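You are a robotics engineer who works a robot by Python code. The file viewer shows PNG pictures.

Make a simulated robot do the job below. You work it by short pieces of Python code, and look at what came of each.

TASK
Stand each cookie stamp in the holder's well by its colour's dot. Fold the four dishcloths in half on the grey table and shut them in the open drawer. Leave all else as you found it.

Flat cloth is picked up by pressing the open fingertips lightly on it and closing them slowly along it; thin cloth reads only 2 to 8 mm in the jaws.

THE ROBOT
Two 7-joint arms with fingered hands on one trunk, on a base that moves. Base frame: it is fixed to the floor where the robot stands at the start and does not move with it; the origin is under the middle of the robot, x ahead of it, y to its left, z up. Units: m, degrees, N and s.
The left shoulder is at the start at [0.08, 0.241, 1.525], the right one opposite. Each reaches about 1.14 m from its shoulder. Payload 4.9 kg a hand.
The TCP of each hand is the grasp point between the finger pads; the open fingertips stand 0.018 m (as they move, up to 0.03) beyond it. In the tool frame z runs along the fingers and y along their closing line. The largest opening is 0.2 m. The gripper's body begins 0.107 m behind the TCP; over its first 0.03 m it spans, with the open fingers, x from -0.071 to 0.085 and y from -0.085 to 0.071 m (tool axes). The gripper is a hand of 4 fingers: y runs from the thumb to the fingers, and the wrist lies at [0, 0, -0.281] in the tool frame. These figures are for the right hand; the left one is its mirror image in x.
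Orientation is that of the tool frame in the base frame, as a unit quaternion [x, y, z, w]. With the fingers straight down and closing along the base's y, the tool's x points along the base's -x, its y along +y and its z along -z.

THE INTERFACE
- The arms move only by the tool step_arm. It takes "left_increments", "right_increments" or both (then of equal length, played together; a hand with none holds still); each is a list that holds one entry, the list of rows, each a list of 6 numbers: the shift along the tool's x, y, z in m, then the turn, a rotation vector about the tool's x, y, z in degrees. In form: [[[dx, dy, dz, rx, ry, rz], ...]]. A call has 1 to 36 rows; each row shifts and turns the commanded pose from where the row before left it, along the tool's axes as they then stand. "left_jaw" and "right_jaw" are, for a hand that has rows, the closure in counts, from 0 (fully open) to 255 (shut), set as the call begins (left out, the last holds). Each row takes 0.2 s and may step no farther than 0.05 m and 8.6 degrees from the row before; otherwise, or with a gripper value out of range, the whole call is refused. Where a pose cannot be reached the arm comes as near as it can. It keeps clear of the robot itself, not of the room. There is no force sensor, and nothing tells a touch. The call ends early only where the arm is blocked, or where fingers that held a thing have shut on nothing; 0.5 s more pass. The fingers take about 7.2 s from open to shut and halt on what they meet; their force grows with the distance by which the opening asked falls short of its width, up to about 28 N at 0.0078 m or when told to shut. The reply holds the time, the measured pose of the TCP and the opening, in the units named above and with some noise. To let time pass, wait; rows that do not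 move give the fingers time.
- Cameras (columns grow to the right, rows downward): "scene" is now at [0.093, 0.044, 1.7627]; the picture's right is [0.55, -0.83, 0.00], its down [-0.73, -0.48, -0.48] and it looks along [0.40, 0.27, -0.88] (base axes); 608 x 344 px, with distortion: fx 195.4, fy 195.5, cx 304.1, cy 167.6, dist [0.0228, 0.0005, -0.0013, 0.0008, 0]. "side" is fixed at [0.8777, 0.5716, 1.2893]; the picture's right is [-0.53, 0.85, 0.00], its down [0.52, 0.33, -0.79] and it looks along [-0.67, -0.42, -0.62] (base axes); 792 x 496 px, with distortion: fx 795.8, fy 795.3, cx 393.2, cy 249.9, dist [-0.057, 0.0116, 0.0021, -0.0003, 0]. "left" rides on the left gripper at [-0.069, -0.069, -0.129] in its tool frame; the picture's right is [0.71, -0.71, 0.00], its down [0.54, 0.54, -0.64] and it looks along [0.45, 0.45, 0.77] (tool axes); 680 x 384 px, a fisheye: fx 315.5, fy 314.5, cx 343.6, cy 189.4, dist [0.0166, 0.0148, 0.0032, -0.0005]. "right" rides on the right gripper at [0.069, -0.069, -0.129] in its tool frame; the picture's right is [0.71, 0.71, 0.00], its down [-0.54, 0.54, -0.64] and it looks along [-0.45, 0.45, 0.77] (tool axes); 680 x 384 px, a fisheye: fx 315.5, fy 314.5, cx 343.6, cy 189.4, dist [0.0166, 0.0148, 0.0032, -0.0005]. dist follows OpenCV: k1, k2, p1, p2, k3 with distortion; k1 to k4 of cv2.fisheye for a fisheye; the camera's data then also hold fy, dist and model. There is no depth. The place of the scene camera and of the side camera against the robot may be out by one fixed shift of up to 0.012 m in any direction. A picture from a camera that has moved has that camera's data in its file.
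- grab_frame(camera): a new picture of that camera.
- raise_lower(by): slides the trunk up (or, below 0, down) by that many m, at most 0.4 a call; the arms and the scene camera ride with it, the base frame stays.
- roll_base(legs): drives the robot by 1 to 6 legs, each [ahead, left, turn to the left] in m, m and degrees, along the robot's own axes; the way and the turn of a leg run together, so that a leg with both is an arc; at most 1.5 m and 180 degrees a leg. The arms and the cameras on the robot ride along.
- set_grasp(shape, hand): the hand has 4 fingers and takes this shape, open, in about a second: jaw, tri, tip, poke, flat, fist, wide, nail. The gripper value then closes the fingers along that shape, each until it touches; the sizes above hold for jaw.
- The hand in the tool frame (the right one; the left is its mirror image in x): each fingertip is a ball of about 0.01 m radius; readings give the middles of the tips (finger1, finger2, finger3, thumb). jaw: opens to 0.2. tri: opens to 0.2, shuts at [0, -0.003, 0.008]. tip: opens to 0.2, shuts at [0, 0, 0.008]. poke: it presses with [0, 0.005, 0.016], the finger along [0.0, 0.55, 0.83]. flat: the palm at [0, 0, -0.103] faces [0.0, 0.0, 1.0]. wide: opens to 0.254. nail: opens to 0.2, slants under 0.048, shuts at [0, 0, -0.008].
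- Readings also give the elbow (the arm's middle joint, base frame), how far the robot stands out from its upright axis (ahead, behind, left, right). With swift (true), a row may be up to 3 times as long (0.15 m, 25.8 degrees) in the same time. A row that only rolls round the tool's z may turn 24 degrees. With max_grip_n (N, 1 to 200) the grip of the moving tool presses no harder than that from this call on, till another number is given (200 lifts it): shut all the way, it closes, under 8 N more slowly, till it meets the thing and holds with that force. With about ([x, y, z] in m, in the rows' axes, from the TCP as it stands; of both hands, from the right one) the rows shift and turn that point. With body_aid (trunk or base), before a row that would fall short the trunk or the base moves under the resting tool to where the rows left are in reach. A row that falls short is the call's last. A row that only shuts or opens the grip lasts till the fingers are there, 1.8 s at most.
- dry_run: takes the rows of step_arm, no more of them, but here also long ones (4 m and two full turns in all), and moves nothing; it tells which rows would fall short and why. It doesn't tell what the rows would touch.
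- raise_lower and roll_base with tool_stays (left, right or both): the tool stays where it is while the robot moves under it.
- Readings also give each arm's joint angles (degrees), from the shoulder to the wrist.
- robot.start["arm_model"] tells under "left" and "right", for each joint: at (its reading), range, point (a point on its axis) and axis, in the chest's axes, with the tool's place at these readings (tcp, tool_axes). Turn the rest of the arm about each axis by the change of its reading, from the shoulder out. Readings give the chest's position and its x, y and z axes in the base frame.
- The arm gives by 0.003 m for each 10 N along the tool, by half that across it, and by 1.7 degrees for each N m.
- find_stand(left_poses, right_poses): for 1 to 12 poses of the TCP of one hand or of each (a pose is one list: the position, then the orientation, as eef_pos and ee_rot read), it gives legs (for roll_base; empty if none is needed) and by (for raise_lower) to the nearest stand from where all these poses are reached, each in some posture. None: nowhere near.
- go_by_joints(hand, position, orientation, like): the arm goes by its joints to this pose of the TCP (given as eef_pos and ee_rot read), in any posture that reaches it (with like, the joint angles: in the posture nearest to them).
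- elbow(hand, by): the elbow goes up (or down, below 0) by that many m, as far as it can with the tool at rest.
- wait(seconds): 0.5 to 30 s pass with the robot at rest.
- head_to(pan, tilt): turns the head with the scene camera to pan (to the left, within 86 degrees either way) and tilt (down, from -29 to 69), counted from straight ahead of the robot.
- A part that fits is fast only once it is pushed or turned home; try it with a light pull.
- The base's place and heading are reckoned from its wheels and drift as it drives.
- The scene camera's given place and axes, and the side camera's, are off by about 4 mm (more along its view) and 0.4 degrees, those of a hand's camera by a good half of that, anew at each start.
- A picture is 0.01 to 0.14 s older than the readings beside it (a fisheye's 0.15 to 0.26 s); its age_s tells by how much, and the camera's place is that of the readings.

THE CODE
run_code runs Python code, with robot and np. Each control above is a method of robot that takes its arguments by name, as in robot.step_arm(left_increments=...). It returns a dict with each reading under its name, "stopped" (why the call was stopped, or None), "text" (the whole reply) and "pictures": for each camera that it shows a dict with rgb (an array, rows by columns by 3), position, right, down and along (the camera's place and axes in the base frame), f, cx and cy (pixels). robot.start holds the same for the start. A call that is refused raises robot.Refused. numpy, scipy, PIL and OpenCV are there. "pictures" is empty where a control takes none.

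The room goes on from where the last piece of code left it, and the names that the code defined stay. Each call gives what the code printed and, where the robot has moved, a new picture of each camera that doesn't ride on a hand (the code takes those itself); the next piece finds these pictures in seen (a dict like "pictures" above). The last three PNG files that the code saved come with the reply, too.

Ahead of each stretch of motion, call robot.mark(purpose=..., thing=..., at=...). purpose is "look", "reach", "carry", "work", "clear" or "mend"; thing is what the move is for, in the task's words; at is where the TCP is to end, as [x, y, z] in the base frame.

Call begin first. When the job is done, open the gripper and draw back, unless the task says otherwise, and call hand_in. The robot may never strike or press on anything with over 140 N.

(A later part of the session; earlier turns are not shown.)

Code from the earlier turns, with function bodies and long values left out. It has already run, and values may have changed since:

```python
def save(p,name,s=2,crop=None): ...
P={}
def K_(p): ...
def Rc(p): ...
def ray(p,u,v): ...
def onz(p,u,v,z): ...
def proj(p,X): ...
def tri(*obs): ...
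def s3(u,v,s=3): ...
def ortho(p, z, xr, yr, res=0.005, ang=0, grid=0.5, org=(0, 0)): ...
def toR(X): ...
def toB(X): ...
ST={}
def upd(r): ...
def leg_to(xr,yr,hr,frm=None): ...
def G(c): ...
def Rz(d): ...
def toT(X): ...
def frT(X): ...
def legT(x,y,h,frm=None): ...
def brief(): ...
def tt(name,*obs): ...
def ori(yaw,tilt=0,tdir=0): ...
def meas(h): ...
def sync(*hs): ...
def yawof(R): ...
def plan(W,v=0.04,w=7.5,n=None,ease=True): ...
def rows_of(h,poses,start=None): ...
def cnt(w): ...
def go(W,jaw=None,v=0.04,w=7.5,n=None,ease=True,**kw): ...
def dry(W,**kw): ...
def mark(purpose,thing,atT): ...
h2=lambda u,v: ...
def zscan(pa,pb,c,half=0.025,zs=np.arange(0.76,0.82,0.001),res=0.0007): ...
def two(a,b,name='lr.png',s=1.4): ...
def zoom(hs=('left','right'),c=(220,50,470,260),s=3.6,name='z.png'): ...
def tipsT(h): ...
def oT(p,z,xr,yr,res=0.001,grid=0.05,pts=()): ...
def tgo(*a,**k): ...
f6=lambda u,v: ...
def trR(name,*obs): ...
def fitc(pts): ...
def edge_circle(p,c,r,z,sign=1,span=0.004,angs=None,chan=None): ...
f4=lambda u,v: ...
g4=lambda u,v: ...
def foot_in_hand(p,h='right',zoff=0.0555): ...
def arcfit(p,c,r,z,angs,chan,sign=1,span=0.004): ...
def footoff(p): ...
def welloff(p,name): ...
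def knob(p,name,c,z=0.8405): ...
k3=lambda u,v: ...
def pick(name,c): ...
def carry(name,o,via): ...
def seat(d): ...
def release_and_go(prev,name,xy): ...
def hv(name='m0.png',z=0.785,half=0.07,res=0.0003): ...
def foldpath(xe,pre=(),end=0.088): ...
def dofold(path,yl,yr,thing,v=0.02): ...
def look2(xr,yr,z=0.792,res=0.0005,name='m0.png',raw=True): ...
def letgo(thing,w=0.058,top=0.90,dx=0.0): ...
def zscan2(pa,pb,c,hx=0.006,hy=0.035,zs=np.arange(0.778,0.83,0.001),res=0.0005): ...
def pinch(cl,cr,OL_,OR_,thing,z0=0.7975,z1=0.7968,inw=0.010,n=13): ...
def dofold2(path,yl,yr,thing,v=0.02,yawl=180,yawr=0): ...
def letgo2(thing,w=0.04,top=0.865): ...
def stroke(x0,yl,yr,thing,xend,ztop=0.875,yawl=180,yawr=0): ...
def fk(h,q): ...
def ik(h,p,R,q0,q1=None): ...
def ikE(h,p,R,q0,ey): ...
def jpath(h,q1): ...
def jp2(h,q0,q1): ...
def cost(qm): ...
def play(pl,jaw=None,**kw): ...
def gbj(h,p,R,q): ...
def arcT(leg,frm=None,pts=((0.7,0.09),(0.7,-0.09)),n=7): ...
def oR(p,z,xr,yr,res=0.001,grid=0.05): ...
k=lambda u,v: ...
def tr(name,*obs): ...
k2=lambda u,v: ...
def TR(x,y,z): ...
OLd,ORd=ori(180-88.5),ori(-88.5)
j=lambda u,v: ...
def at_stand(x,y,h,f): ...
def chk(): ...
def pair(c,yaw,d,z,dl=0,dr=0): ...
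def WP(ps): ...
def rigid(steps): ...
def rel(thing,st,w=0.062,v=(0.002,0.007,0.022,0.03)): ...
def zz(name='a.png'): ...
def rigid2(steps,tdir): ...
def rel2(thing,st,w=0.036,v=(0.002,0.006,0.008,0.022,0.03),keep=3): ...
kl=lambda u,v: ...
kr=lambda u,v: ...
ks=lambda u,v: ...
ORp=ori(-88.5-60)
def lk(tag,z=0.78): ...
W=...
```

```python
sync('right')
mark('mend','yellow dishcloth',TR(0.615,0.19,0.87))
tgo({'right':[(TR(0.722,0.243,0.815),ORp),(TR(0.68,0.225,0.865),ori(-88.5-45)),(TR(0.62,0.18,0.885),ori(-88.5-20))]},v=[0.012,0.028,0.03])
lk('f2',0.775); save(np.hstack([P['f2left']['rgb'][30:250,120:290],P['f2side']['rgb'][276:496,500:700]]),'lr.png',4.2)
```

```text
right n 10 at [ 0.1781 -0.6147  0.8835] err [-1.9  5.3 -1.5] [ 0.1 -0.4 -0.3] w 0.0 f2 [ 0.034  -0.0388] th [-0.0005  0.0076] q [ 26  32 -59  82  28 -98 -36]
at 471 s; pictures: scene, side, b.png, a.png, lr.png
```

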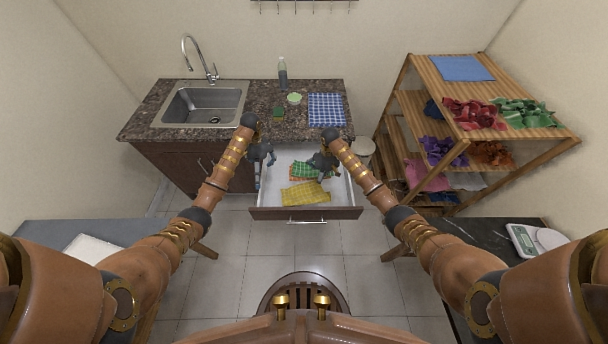

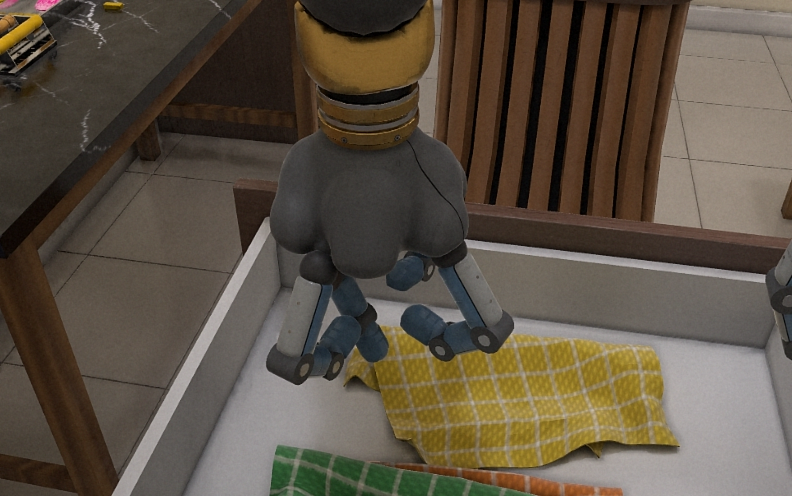

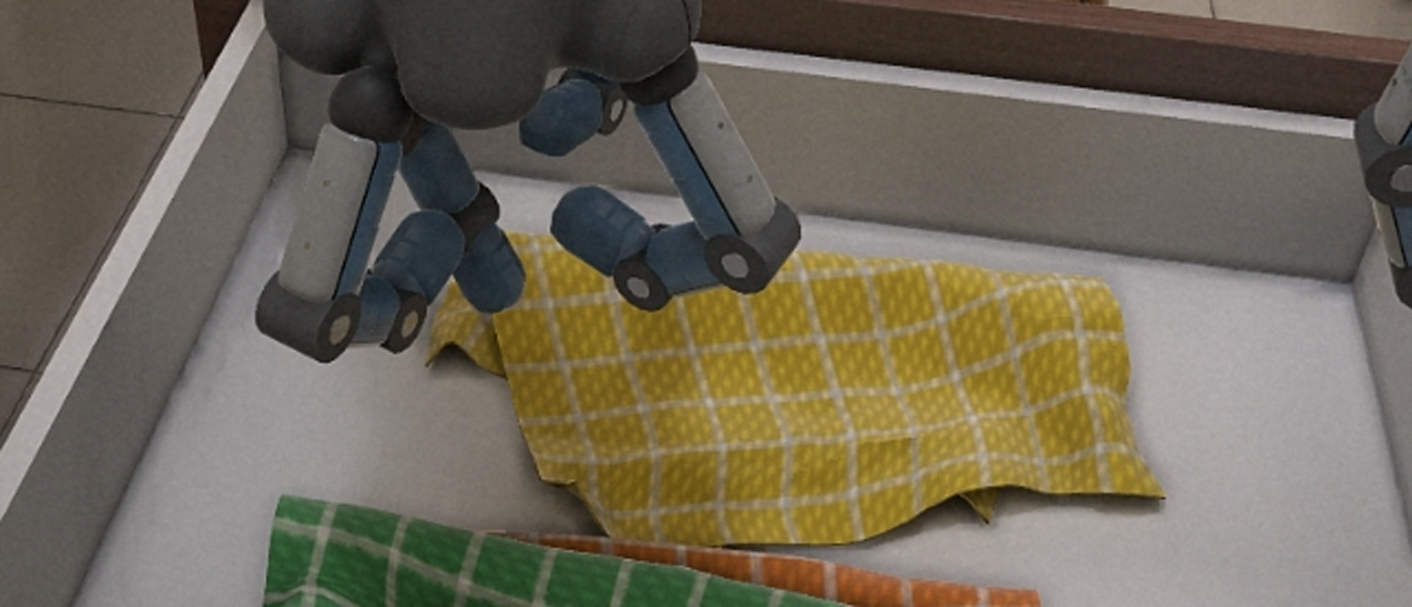

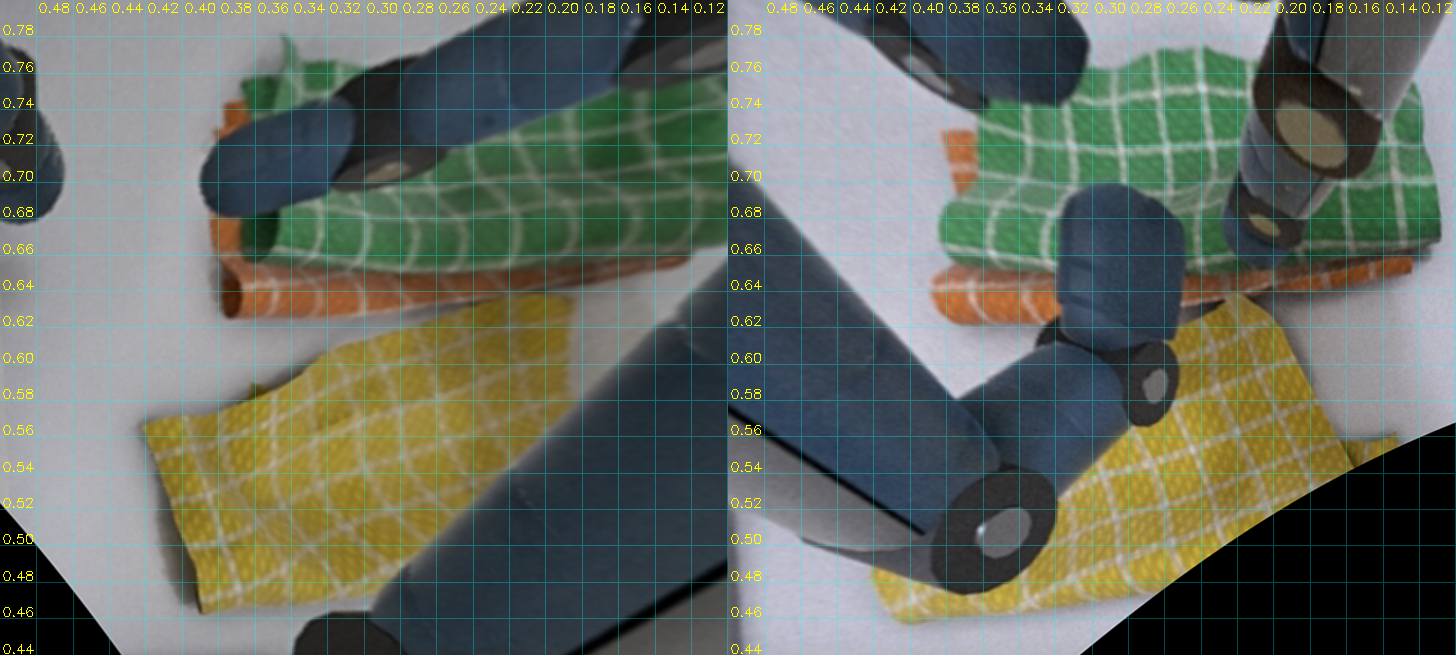

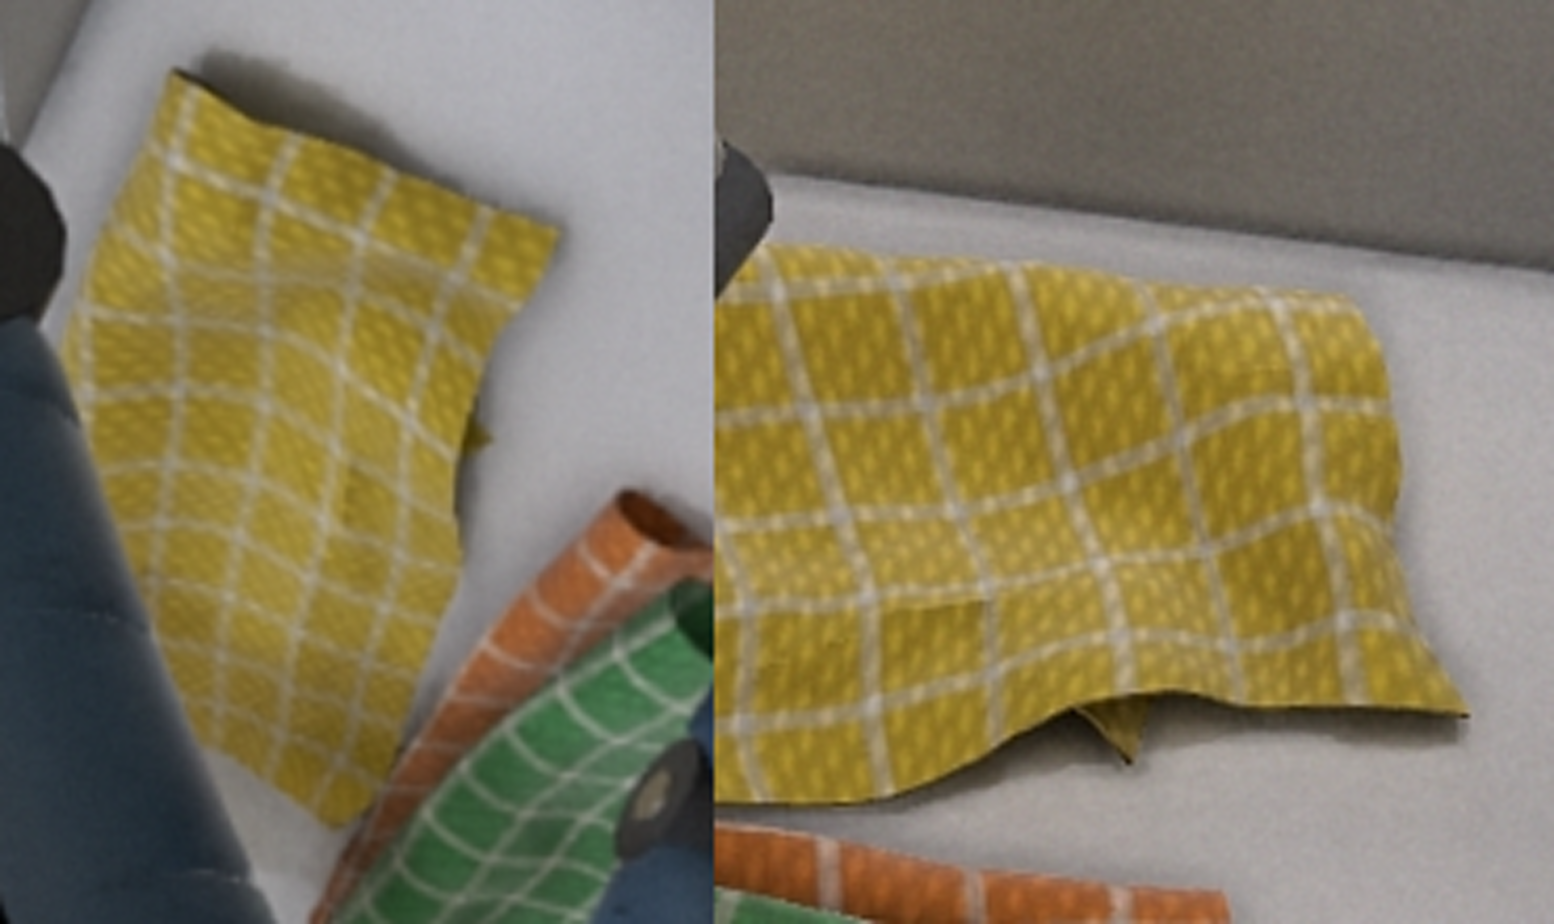

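```python
sync('right')
ORq=ori(-88.5-45)
mark('mend','yellow dishcloth',TR(0.577,0.147,0.787))
tgo({'right':[(TR(0.619,0.205,0.83),ORq),(TR(0.620,0.213,0.80),ORq),(TR(0.620,0.213,0.7868),ORq)]},v=[0.025,0.015,0.005])
tgo({'right':[(TR(0.603,0.172,0.7868),ORq),(TR(0.578,0.148,0.7872),ORq)]},v=0.006)
lk('f3',0.775)
```

```text
right n 10 at [ 0.2122 -0.6207  0.7874] err [-0.8 -0.7  0.6] [-0.   0.4  0.3] w 0.0 f2 [ 0.034  -0.0388] th [0.001  0.0088] q [ 15  31 -53  65  24 -86 -13]
right n 15 at [ 0.1468 -0.5789  0.7878] err [-1.2 -0.9  0.6] [-0.   0.4  0.3] w 0.0 f2 [ 0.034  -0.0388] th [-0.0004  0.0082] q [ 29  23 -56  78  18 -91 -19]
at 477 s; pictures: scene, side, lr.png, b.png, a.png
```

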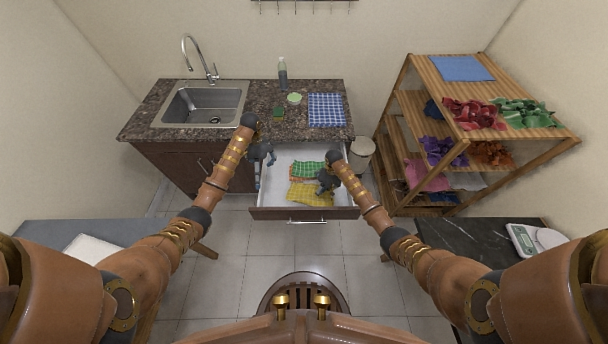

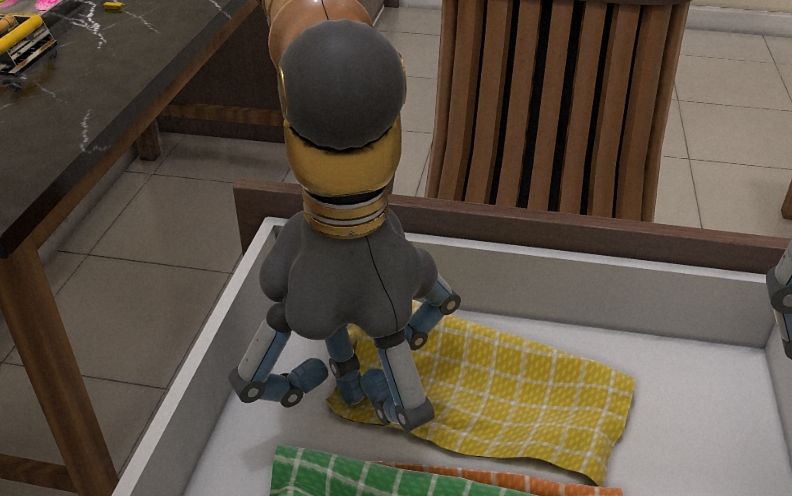

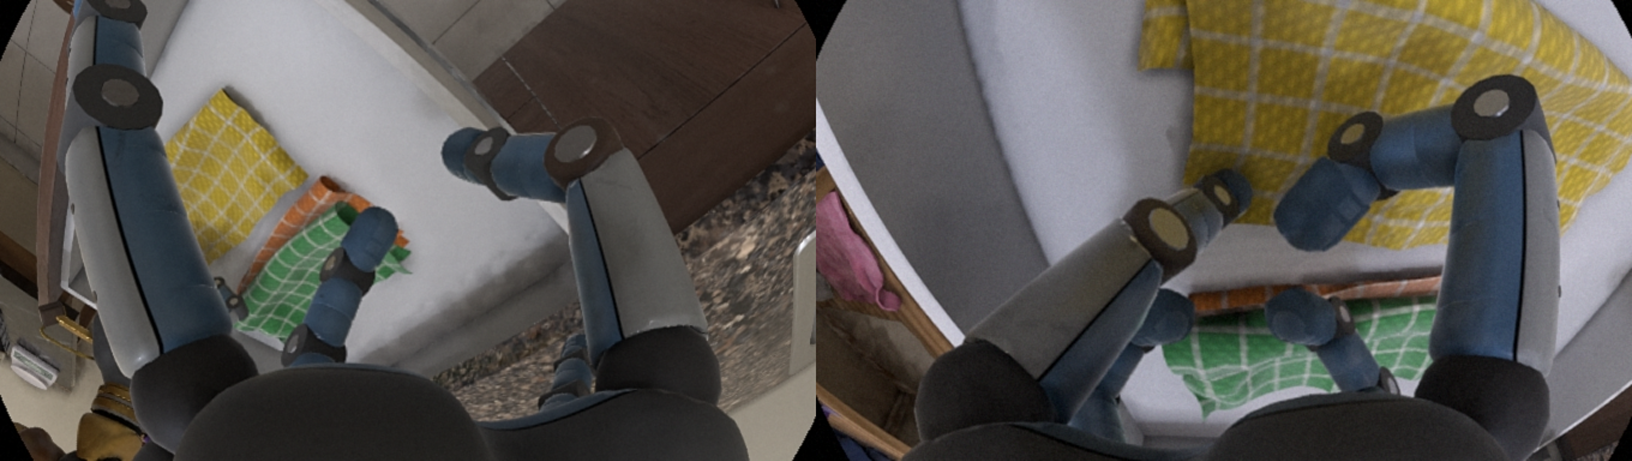

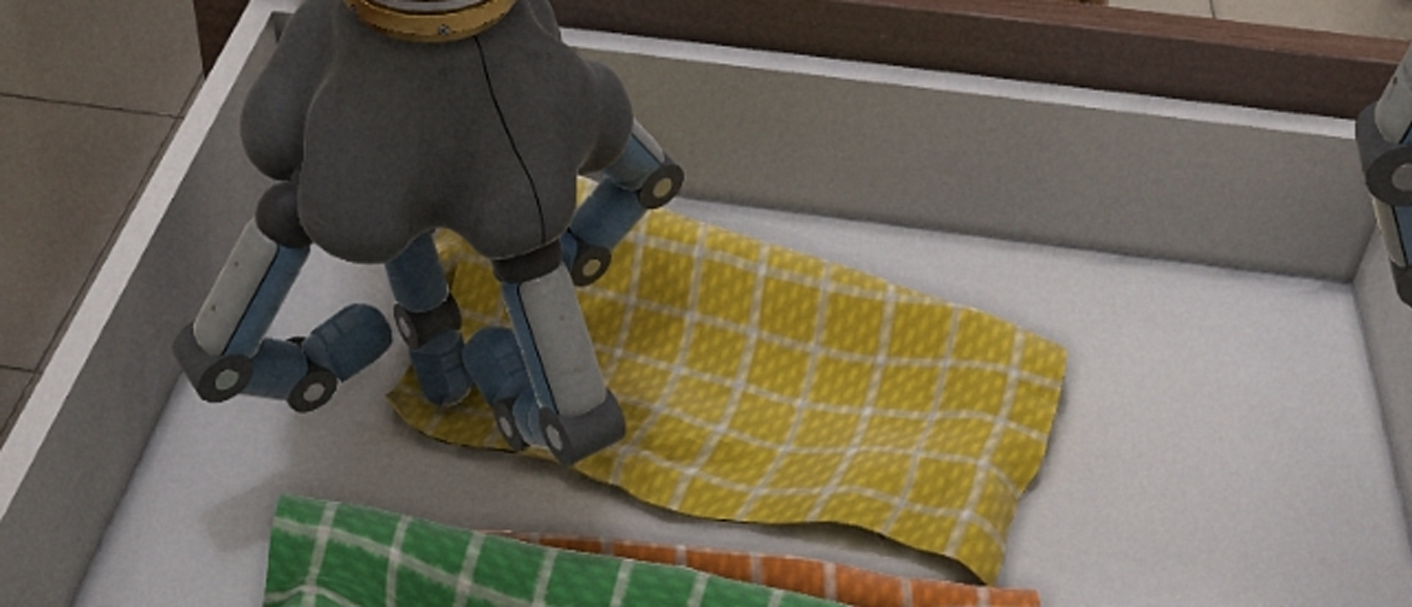

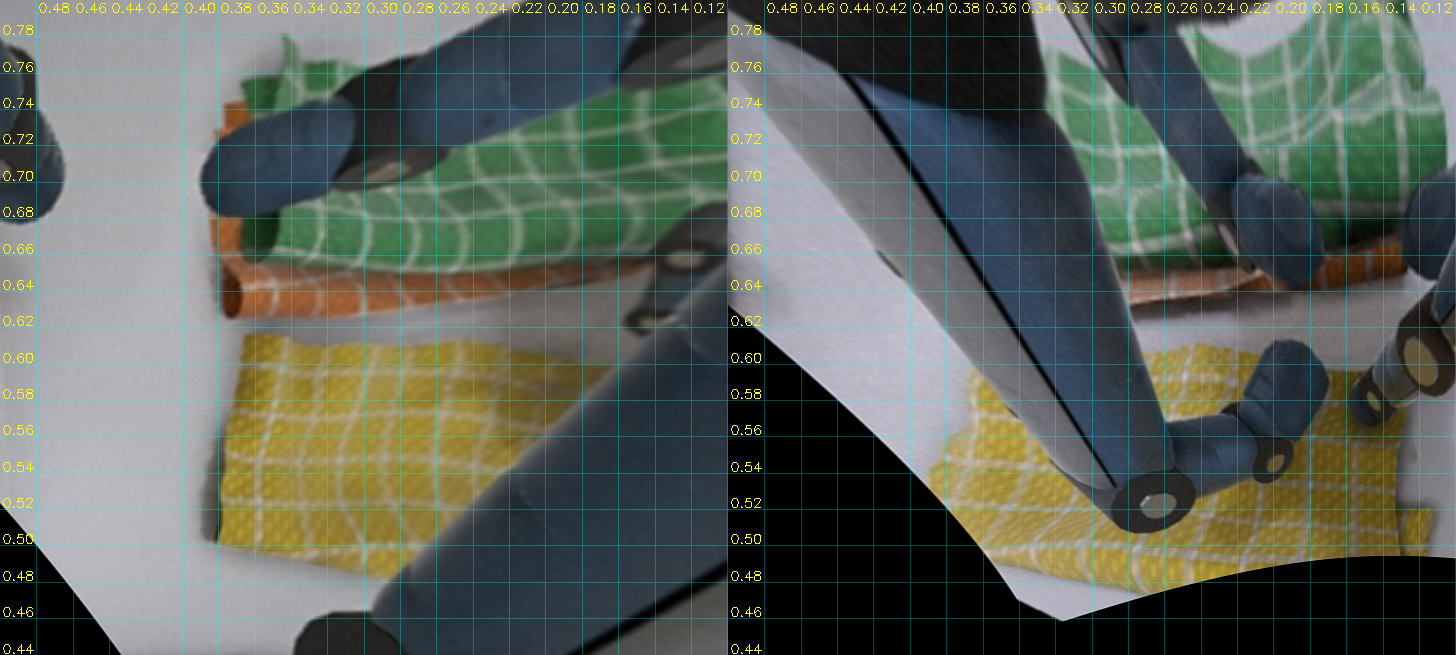

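```python
sync('left')
mark('mend','yellow dishcloth',TR(0.553,0.335,0.787))
W={'right':[(TR(0.574,0.152,0.825),ORq),(TR(0.545,0.22,0.838),ORp),(TR(0.53,0.255,0.805),ORp),(TR(0.53,0.255,0.7865),ORp)],
   'left':[(TR(0.62,0.51,0.945),OLd),(TR(0.615,0.55,0.945),OLd),(TR(0.61,0.575,0.945),OLd),(TR(0.61,0.58,0.945),OLd)]}
tgo(W,v=[0.015,0.028,0.02,0.005])
tgo({'right':[(TR(0.553,0.335,0.7865),ORp)]},v=0.008)
tgo({'right':[(TR(0.555,0.333,0.82),ORp),(TR(0.575,0.27,0.885),ORp),(TR(0.585,0.215,0.90),ORp)]},v=[0.012,0.028,0.03])
lk('f4',0.775)
```

```text
right n 13 at [ 0.2541 -0.5299  0.7868] err [-0.9  0.1  0.3] [-0.   0.3  0.3] w 0.0 f2 [ 0.034  -0.0388] th [-0.0004  0.0082] q [ 18  20 -55  80  16 -92   7]
left n 13 at [ 0.5806 -0.6099  0.9445] err [ 0.6  0.1 -0.5] [ 0.4  0.1 -0. ] w 0.0348 f2 [0.0284 0.0072] th [-0.0279  0.0077] q [  39   32  -51   87   26 -107  -76]
right n 12 at [ 0.334  -0.5533  0.7869] err [-1.  -0.3  0.4] [-0.   0.3  0.3] w 0.0 f2 [ 0.034  -0.0388] th [-0.0004  0.0082] q [  4  29 -52  68  22 -87  14]
right n 10 at [ 0.2147 -0.5848  0.8994] err [-0.3  0.2 -0.6] [-0.1  0.1  0.4] w 0.0 f2 [ 0.034  -0.0388] th [-0.0004  0.0082] q [  21   28  -53   87   22 -103    5]
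at 485 s; pictures: scene, side, lr.png, b.png, a.png
```

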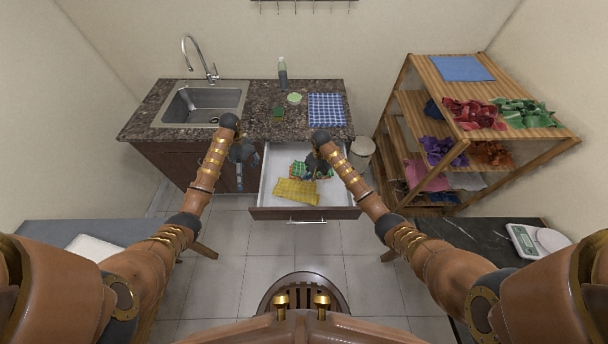

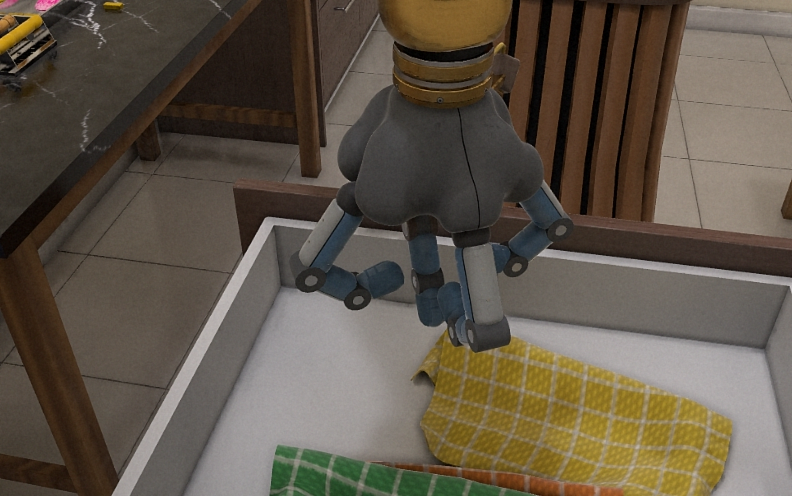

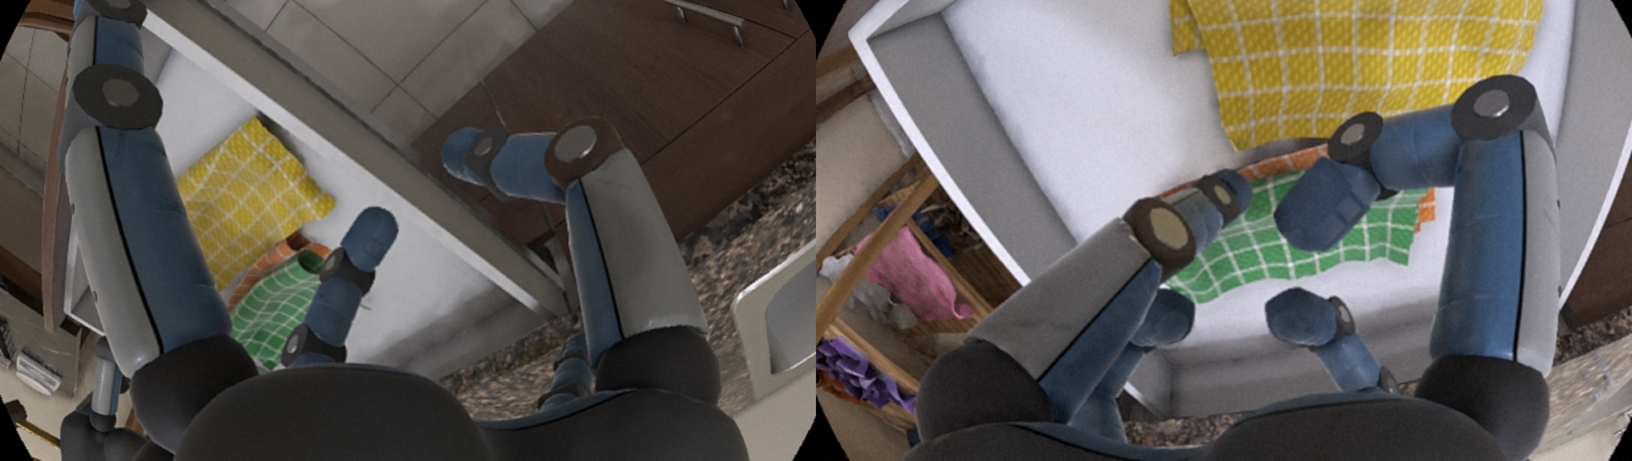

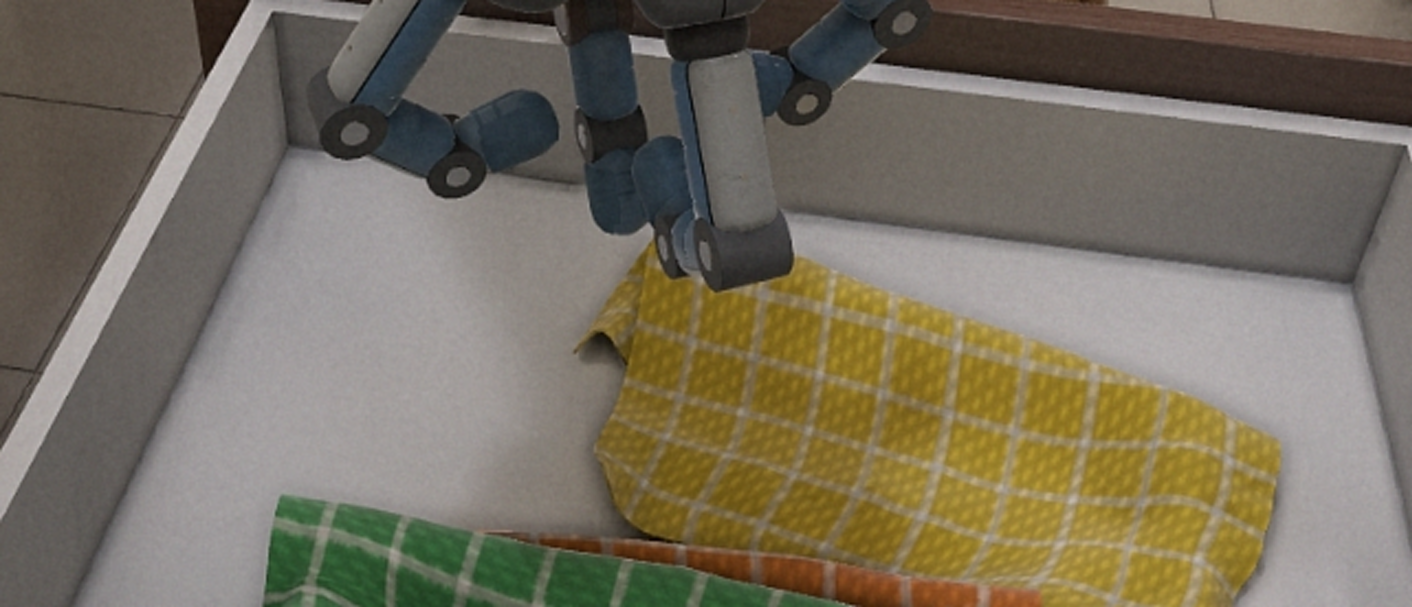

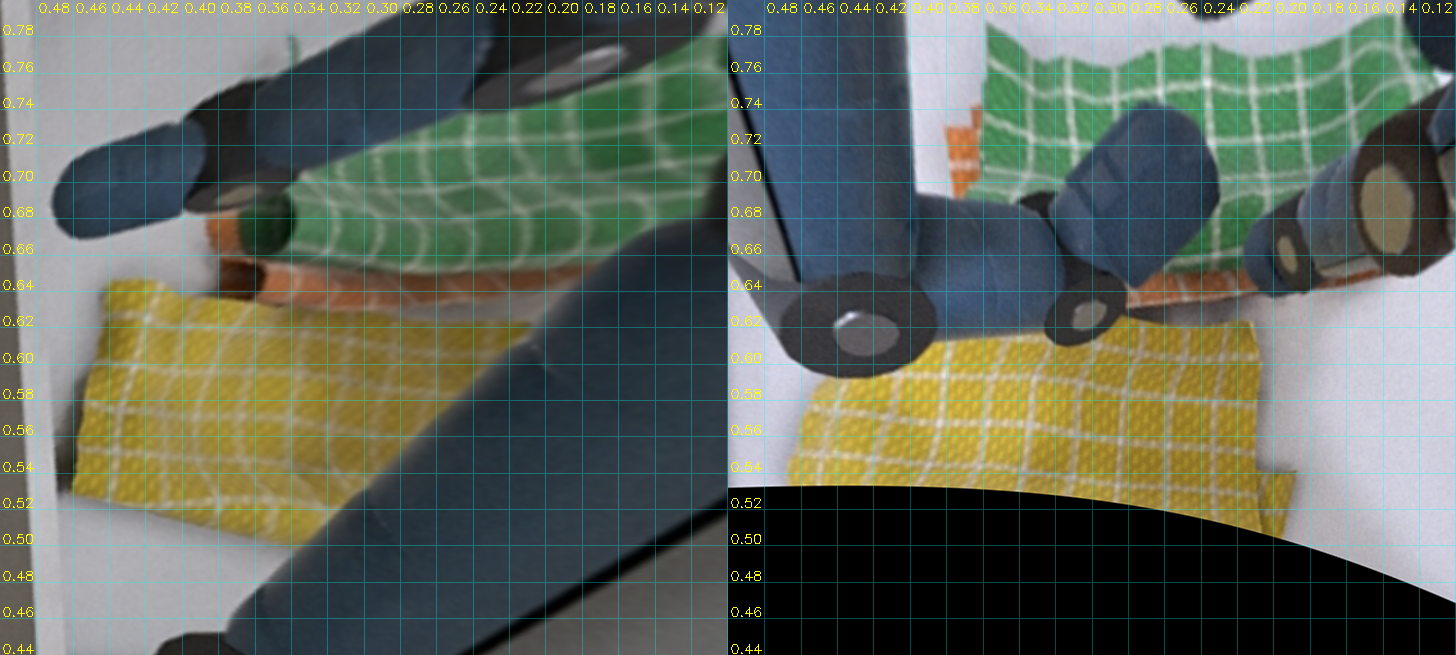

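```python
def span(th,fi,z):
    th=np.array(th); fi=np.array(fi); c=(th+fi)/2; d=fi-th
    return (TR(c[0],c[1],z),ori(-180+np.degrees(np.arctan2(d[1],d[0])))),np.linalg.norm(d)-0.02
mark('mend','yellow dishcloth',TR(0.57,0.214,0.786))
upd(robot.set_grasp(shape='tip',hand='right')); sync('right'); print(np.round(ST['right_fingertips'],3).tolist(),ST['right_gripper_width'])
(p0,R0_),w0=span((0.528,0.198),(0.612,0.230),0.7855); print(p0,w0)
tgo({'right':[([p0[0],p0[1],0.885],R0_)]},n=24,ease=True,jaw={'right':w0}) if ST['right_gripper_width']>0.12 else None
print(np.round(ST['right_fingertips'],3).tolist(),ST['right_gripper_width'])
```

```text
[[0.14, 0.0, -0.009], [0.0, 0.108, 0.008], [-0.14, -0.0, -0.008], [0.0, -0.107, 0.009]] 0.1922
[np.float64(0.21400000000000002), np.float64(-0.5700000000000001), 0.7855] 0.06988882021697689
right n 24 at [ 0.2136 -0.571   0.886 ] err [-0.4 -1.   1. ] [ 0.2  0.2 -0.2] w 0.0701 f2 [0.0438 0.0081] th [-0.044   0.0082] q [  20   25  -51   88   19 -103   14]
[[0.143, 0.0, -0.01], [0.0, 0.044, 0.008], [-0.144, 0.001, -0.011], [0.0, -0.044, 0.008]] 0.0701
at 491 s; pictures: scene, side
```

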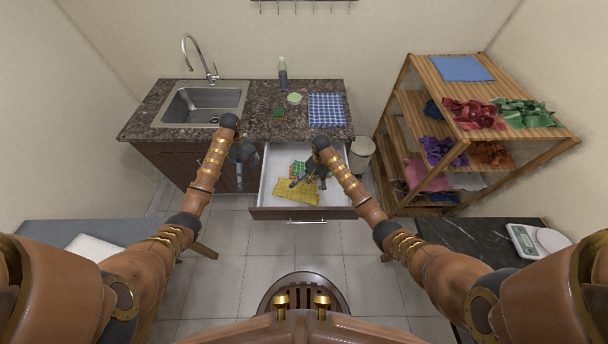

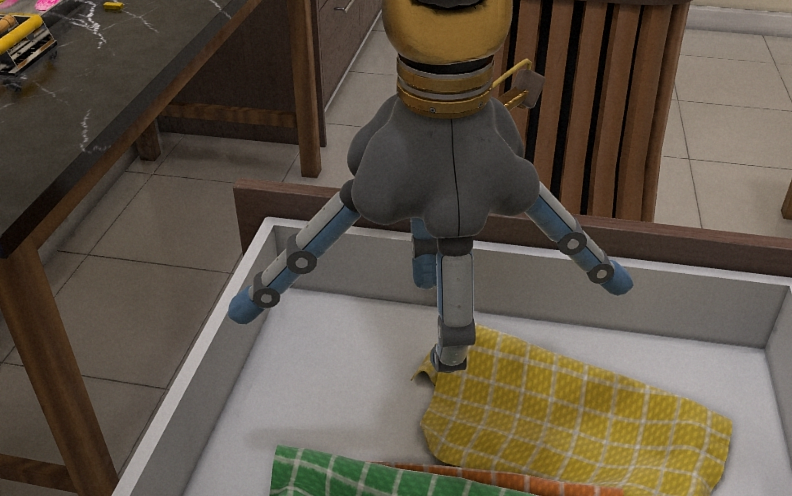

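```python
sync('right')
tgo({'right':[([p0[0],p0[1],0.80],R0_),(p0,R0_)]},v=[0.025,0.005])
print(toR(frT(tipsT('right'))).round(4).tolist())
def lk2(tag):
    for c in('right','side'): P[tag+c]=G(c)
    save(P[tag+'side'],'b.png',2.2,(150,220,792,496)); save(P[tag+'right'],'lr.png',3.2,(200,0,620,300))
    save(oR(P[tag+'right'],0.773,(0.46,0.68),(0.12,0.34),0.0003,0.02),'a.png',1)
lk2('f5')
```

```text
right n 8 at [ 0.2143 -0.5703  0.7868] err [ 0.3 -0.3  1.3] [-0.3  0.2 -0.2] w 0.0703 f2 [0.0438 0.0081] th [-0.044   0.0082] q [ 19  23 -52  76  18 -90  13]
[[0.5196, 0.3484, 0.7959], [0.6112, 0.23, 0.7789], [0.6218, 0.0796, 0.7986], [0.529, 0.1992, 0.7784]]
at 493 s; pictures: scene, side, b.png, lr.png, a.png
```

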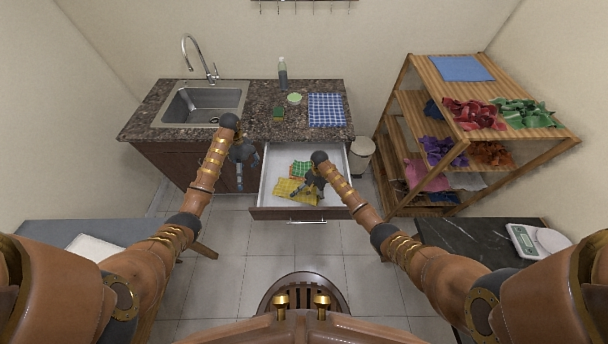

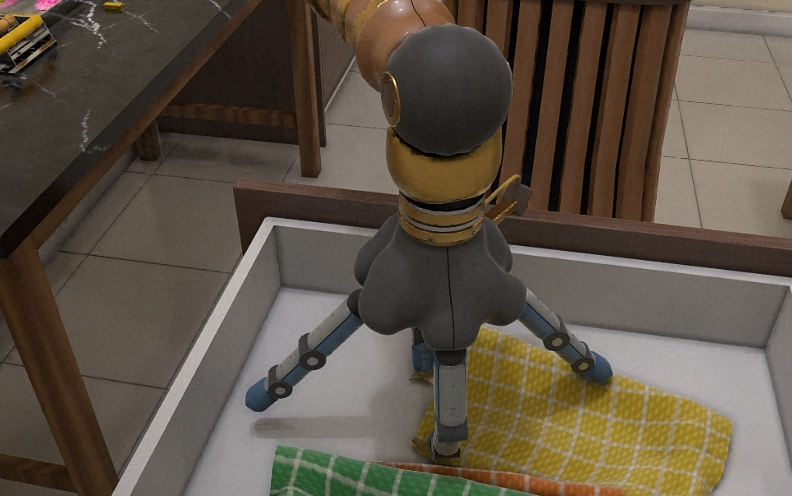

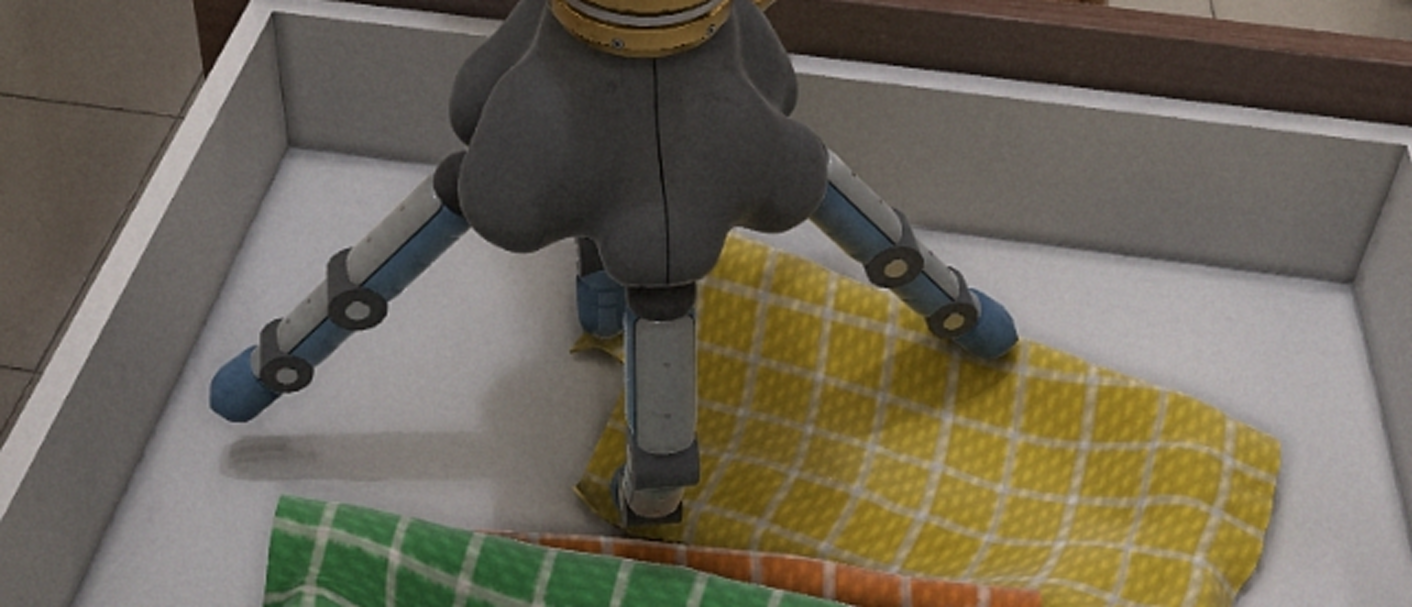

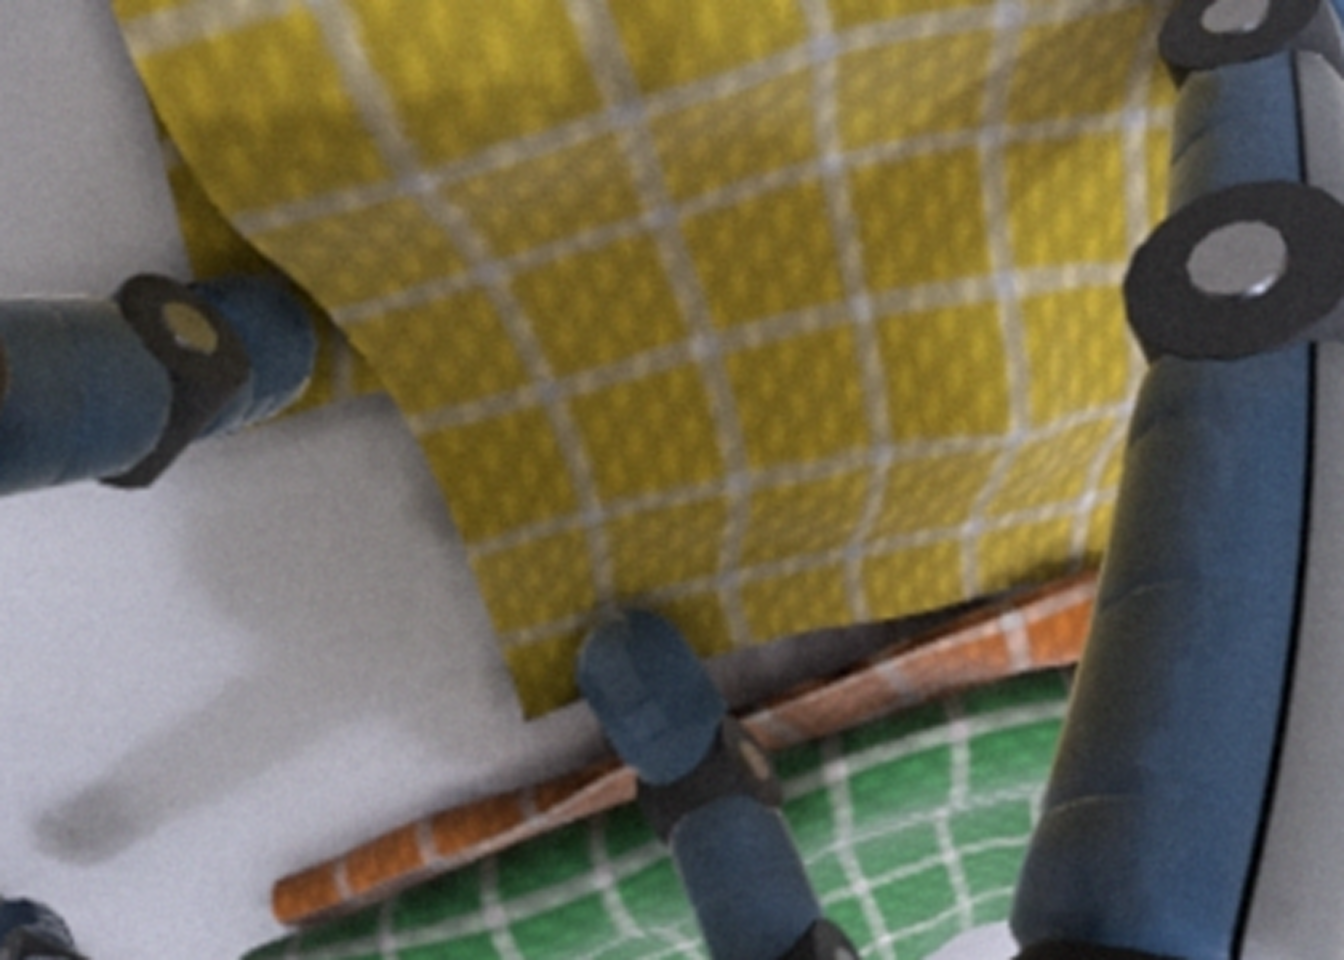

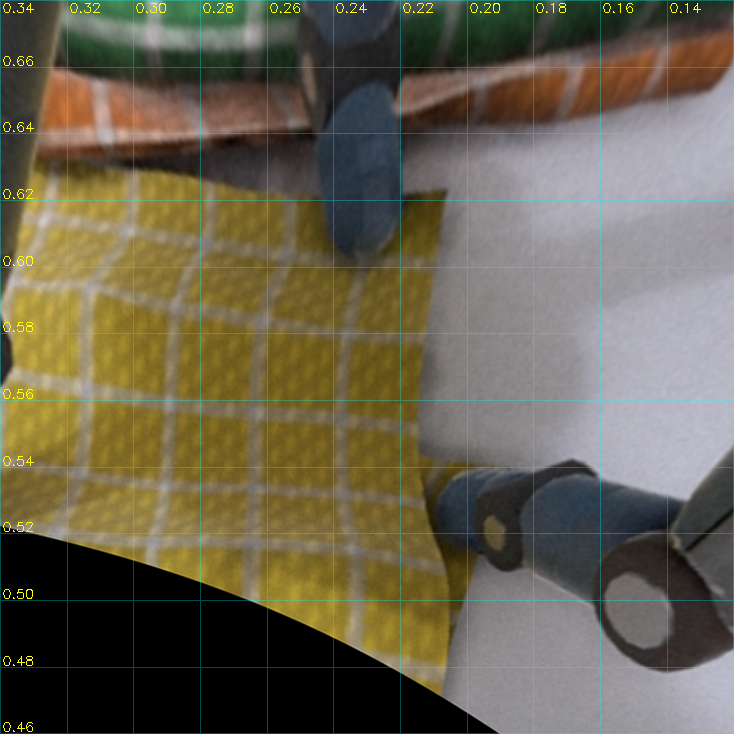

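```python
(p1,R1_),w1=span((0.561,0.202),(0.612,0.230),0.7855); print(w1)
mark('mend','yellow dishcloth',p1)
tgo({'right':[(p1,R1_)]},n=6,ease=False,jaw={'right':w1})
print(toR(frT(tipsT('right'))).round(4).tolist()); lk2('f6')
```

```text
0.038180752831155365
right n 6 at [ 0.2168 -0.5864  0.7858] err [0.8 0.1 0.3] [-0.1 -0.2  0. ] w 0.0122 f2 [0.012  0.0045] th [-0.0131  0.0062] q [ 18  26 -53  72  20 -88   5]
[[0.5257, 0.3273, 0.7843], [0.597, 0.2224, 0.7813], [0.6438, 0.111, 0.7815], [0.575, 0.2103, 0.7796]]
at 495 s; pictures: scene, side, b.png, lr.png, a.png
```

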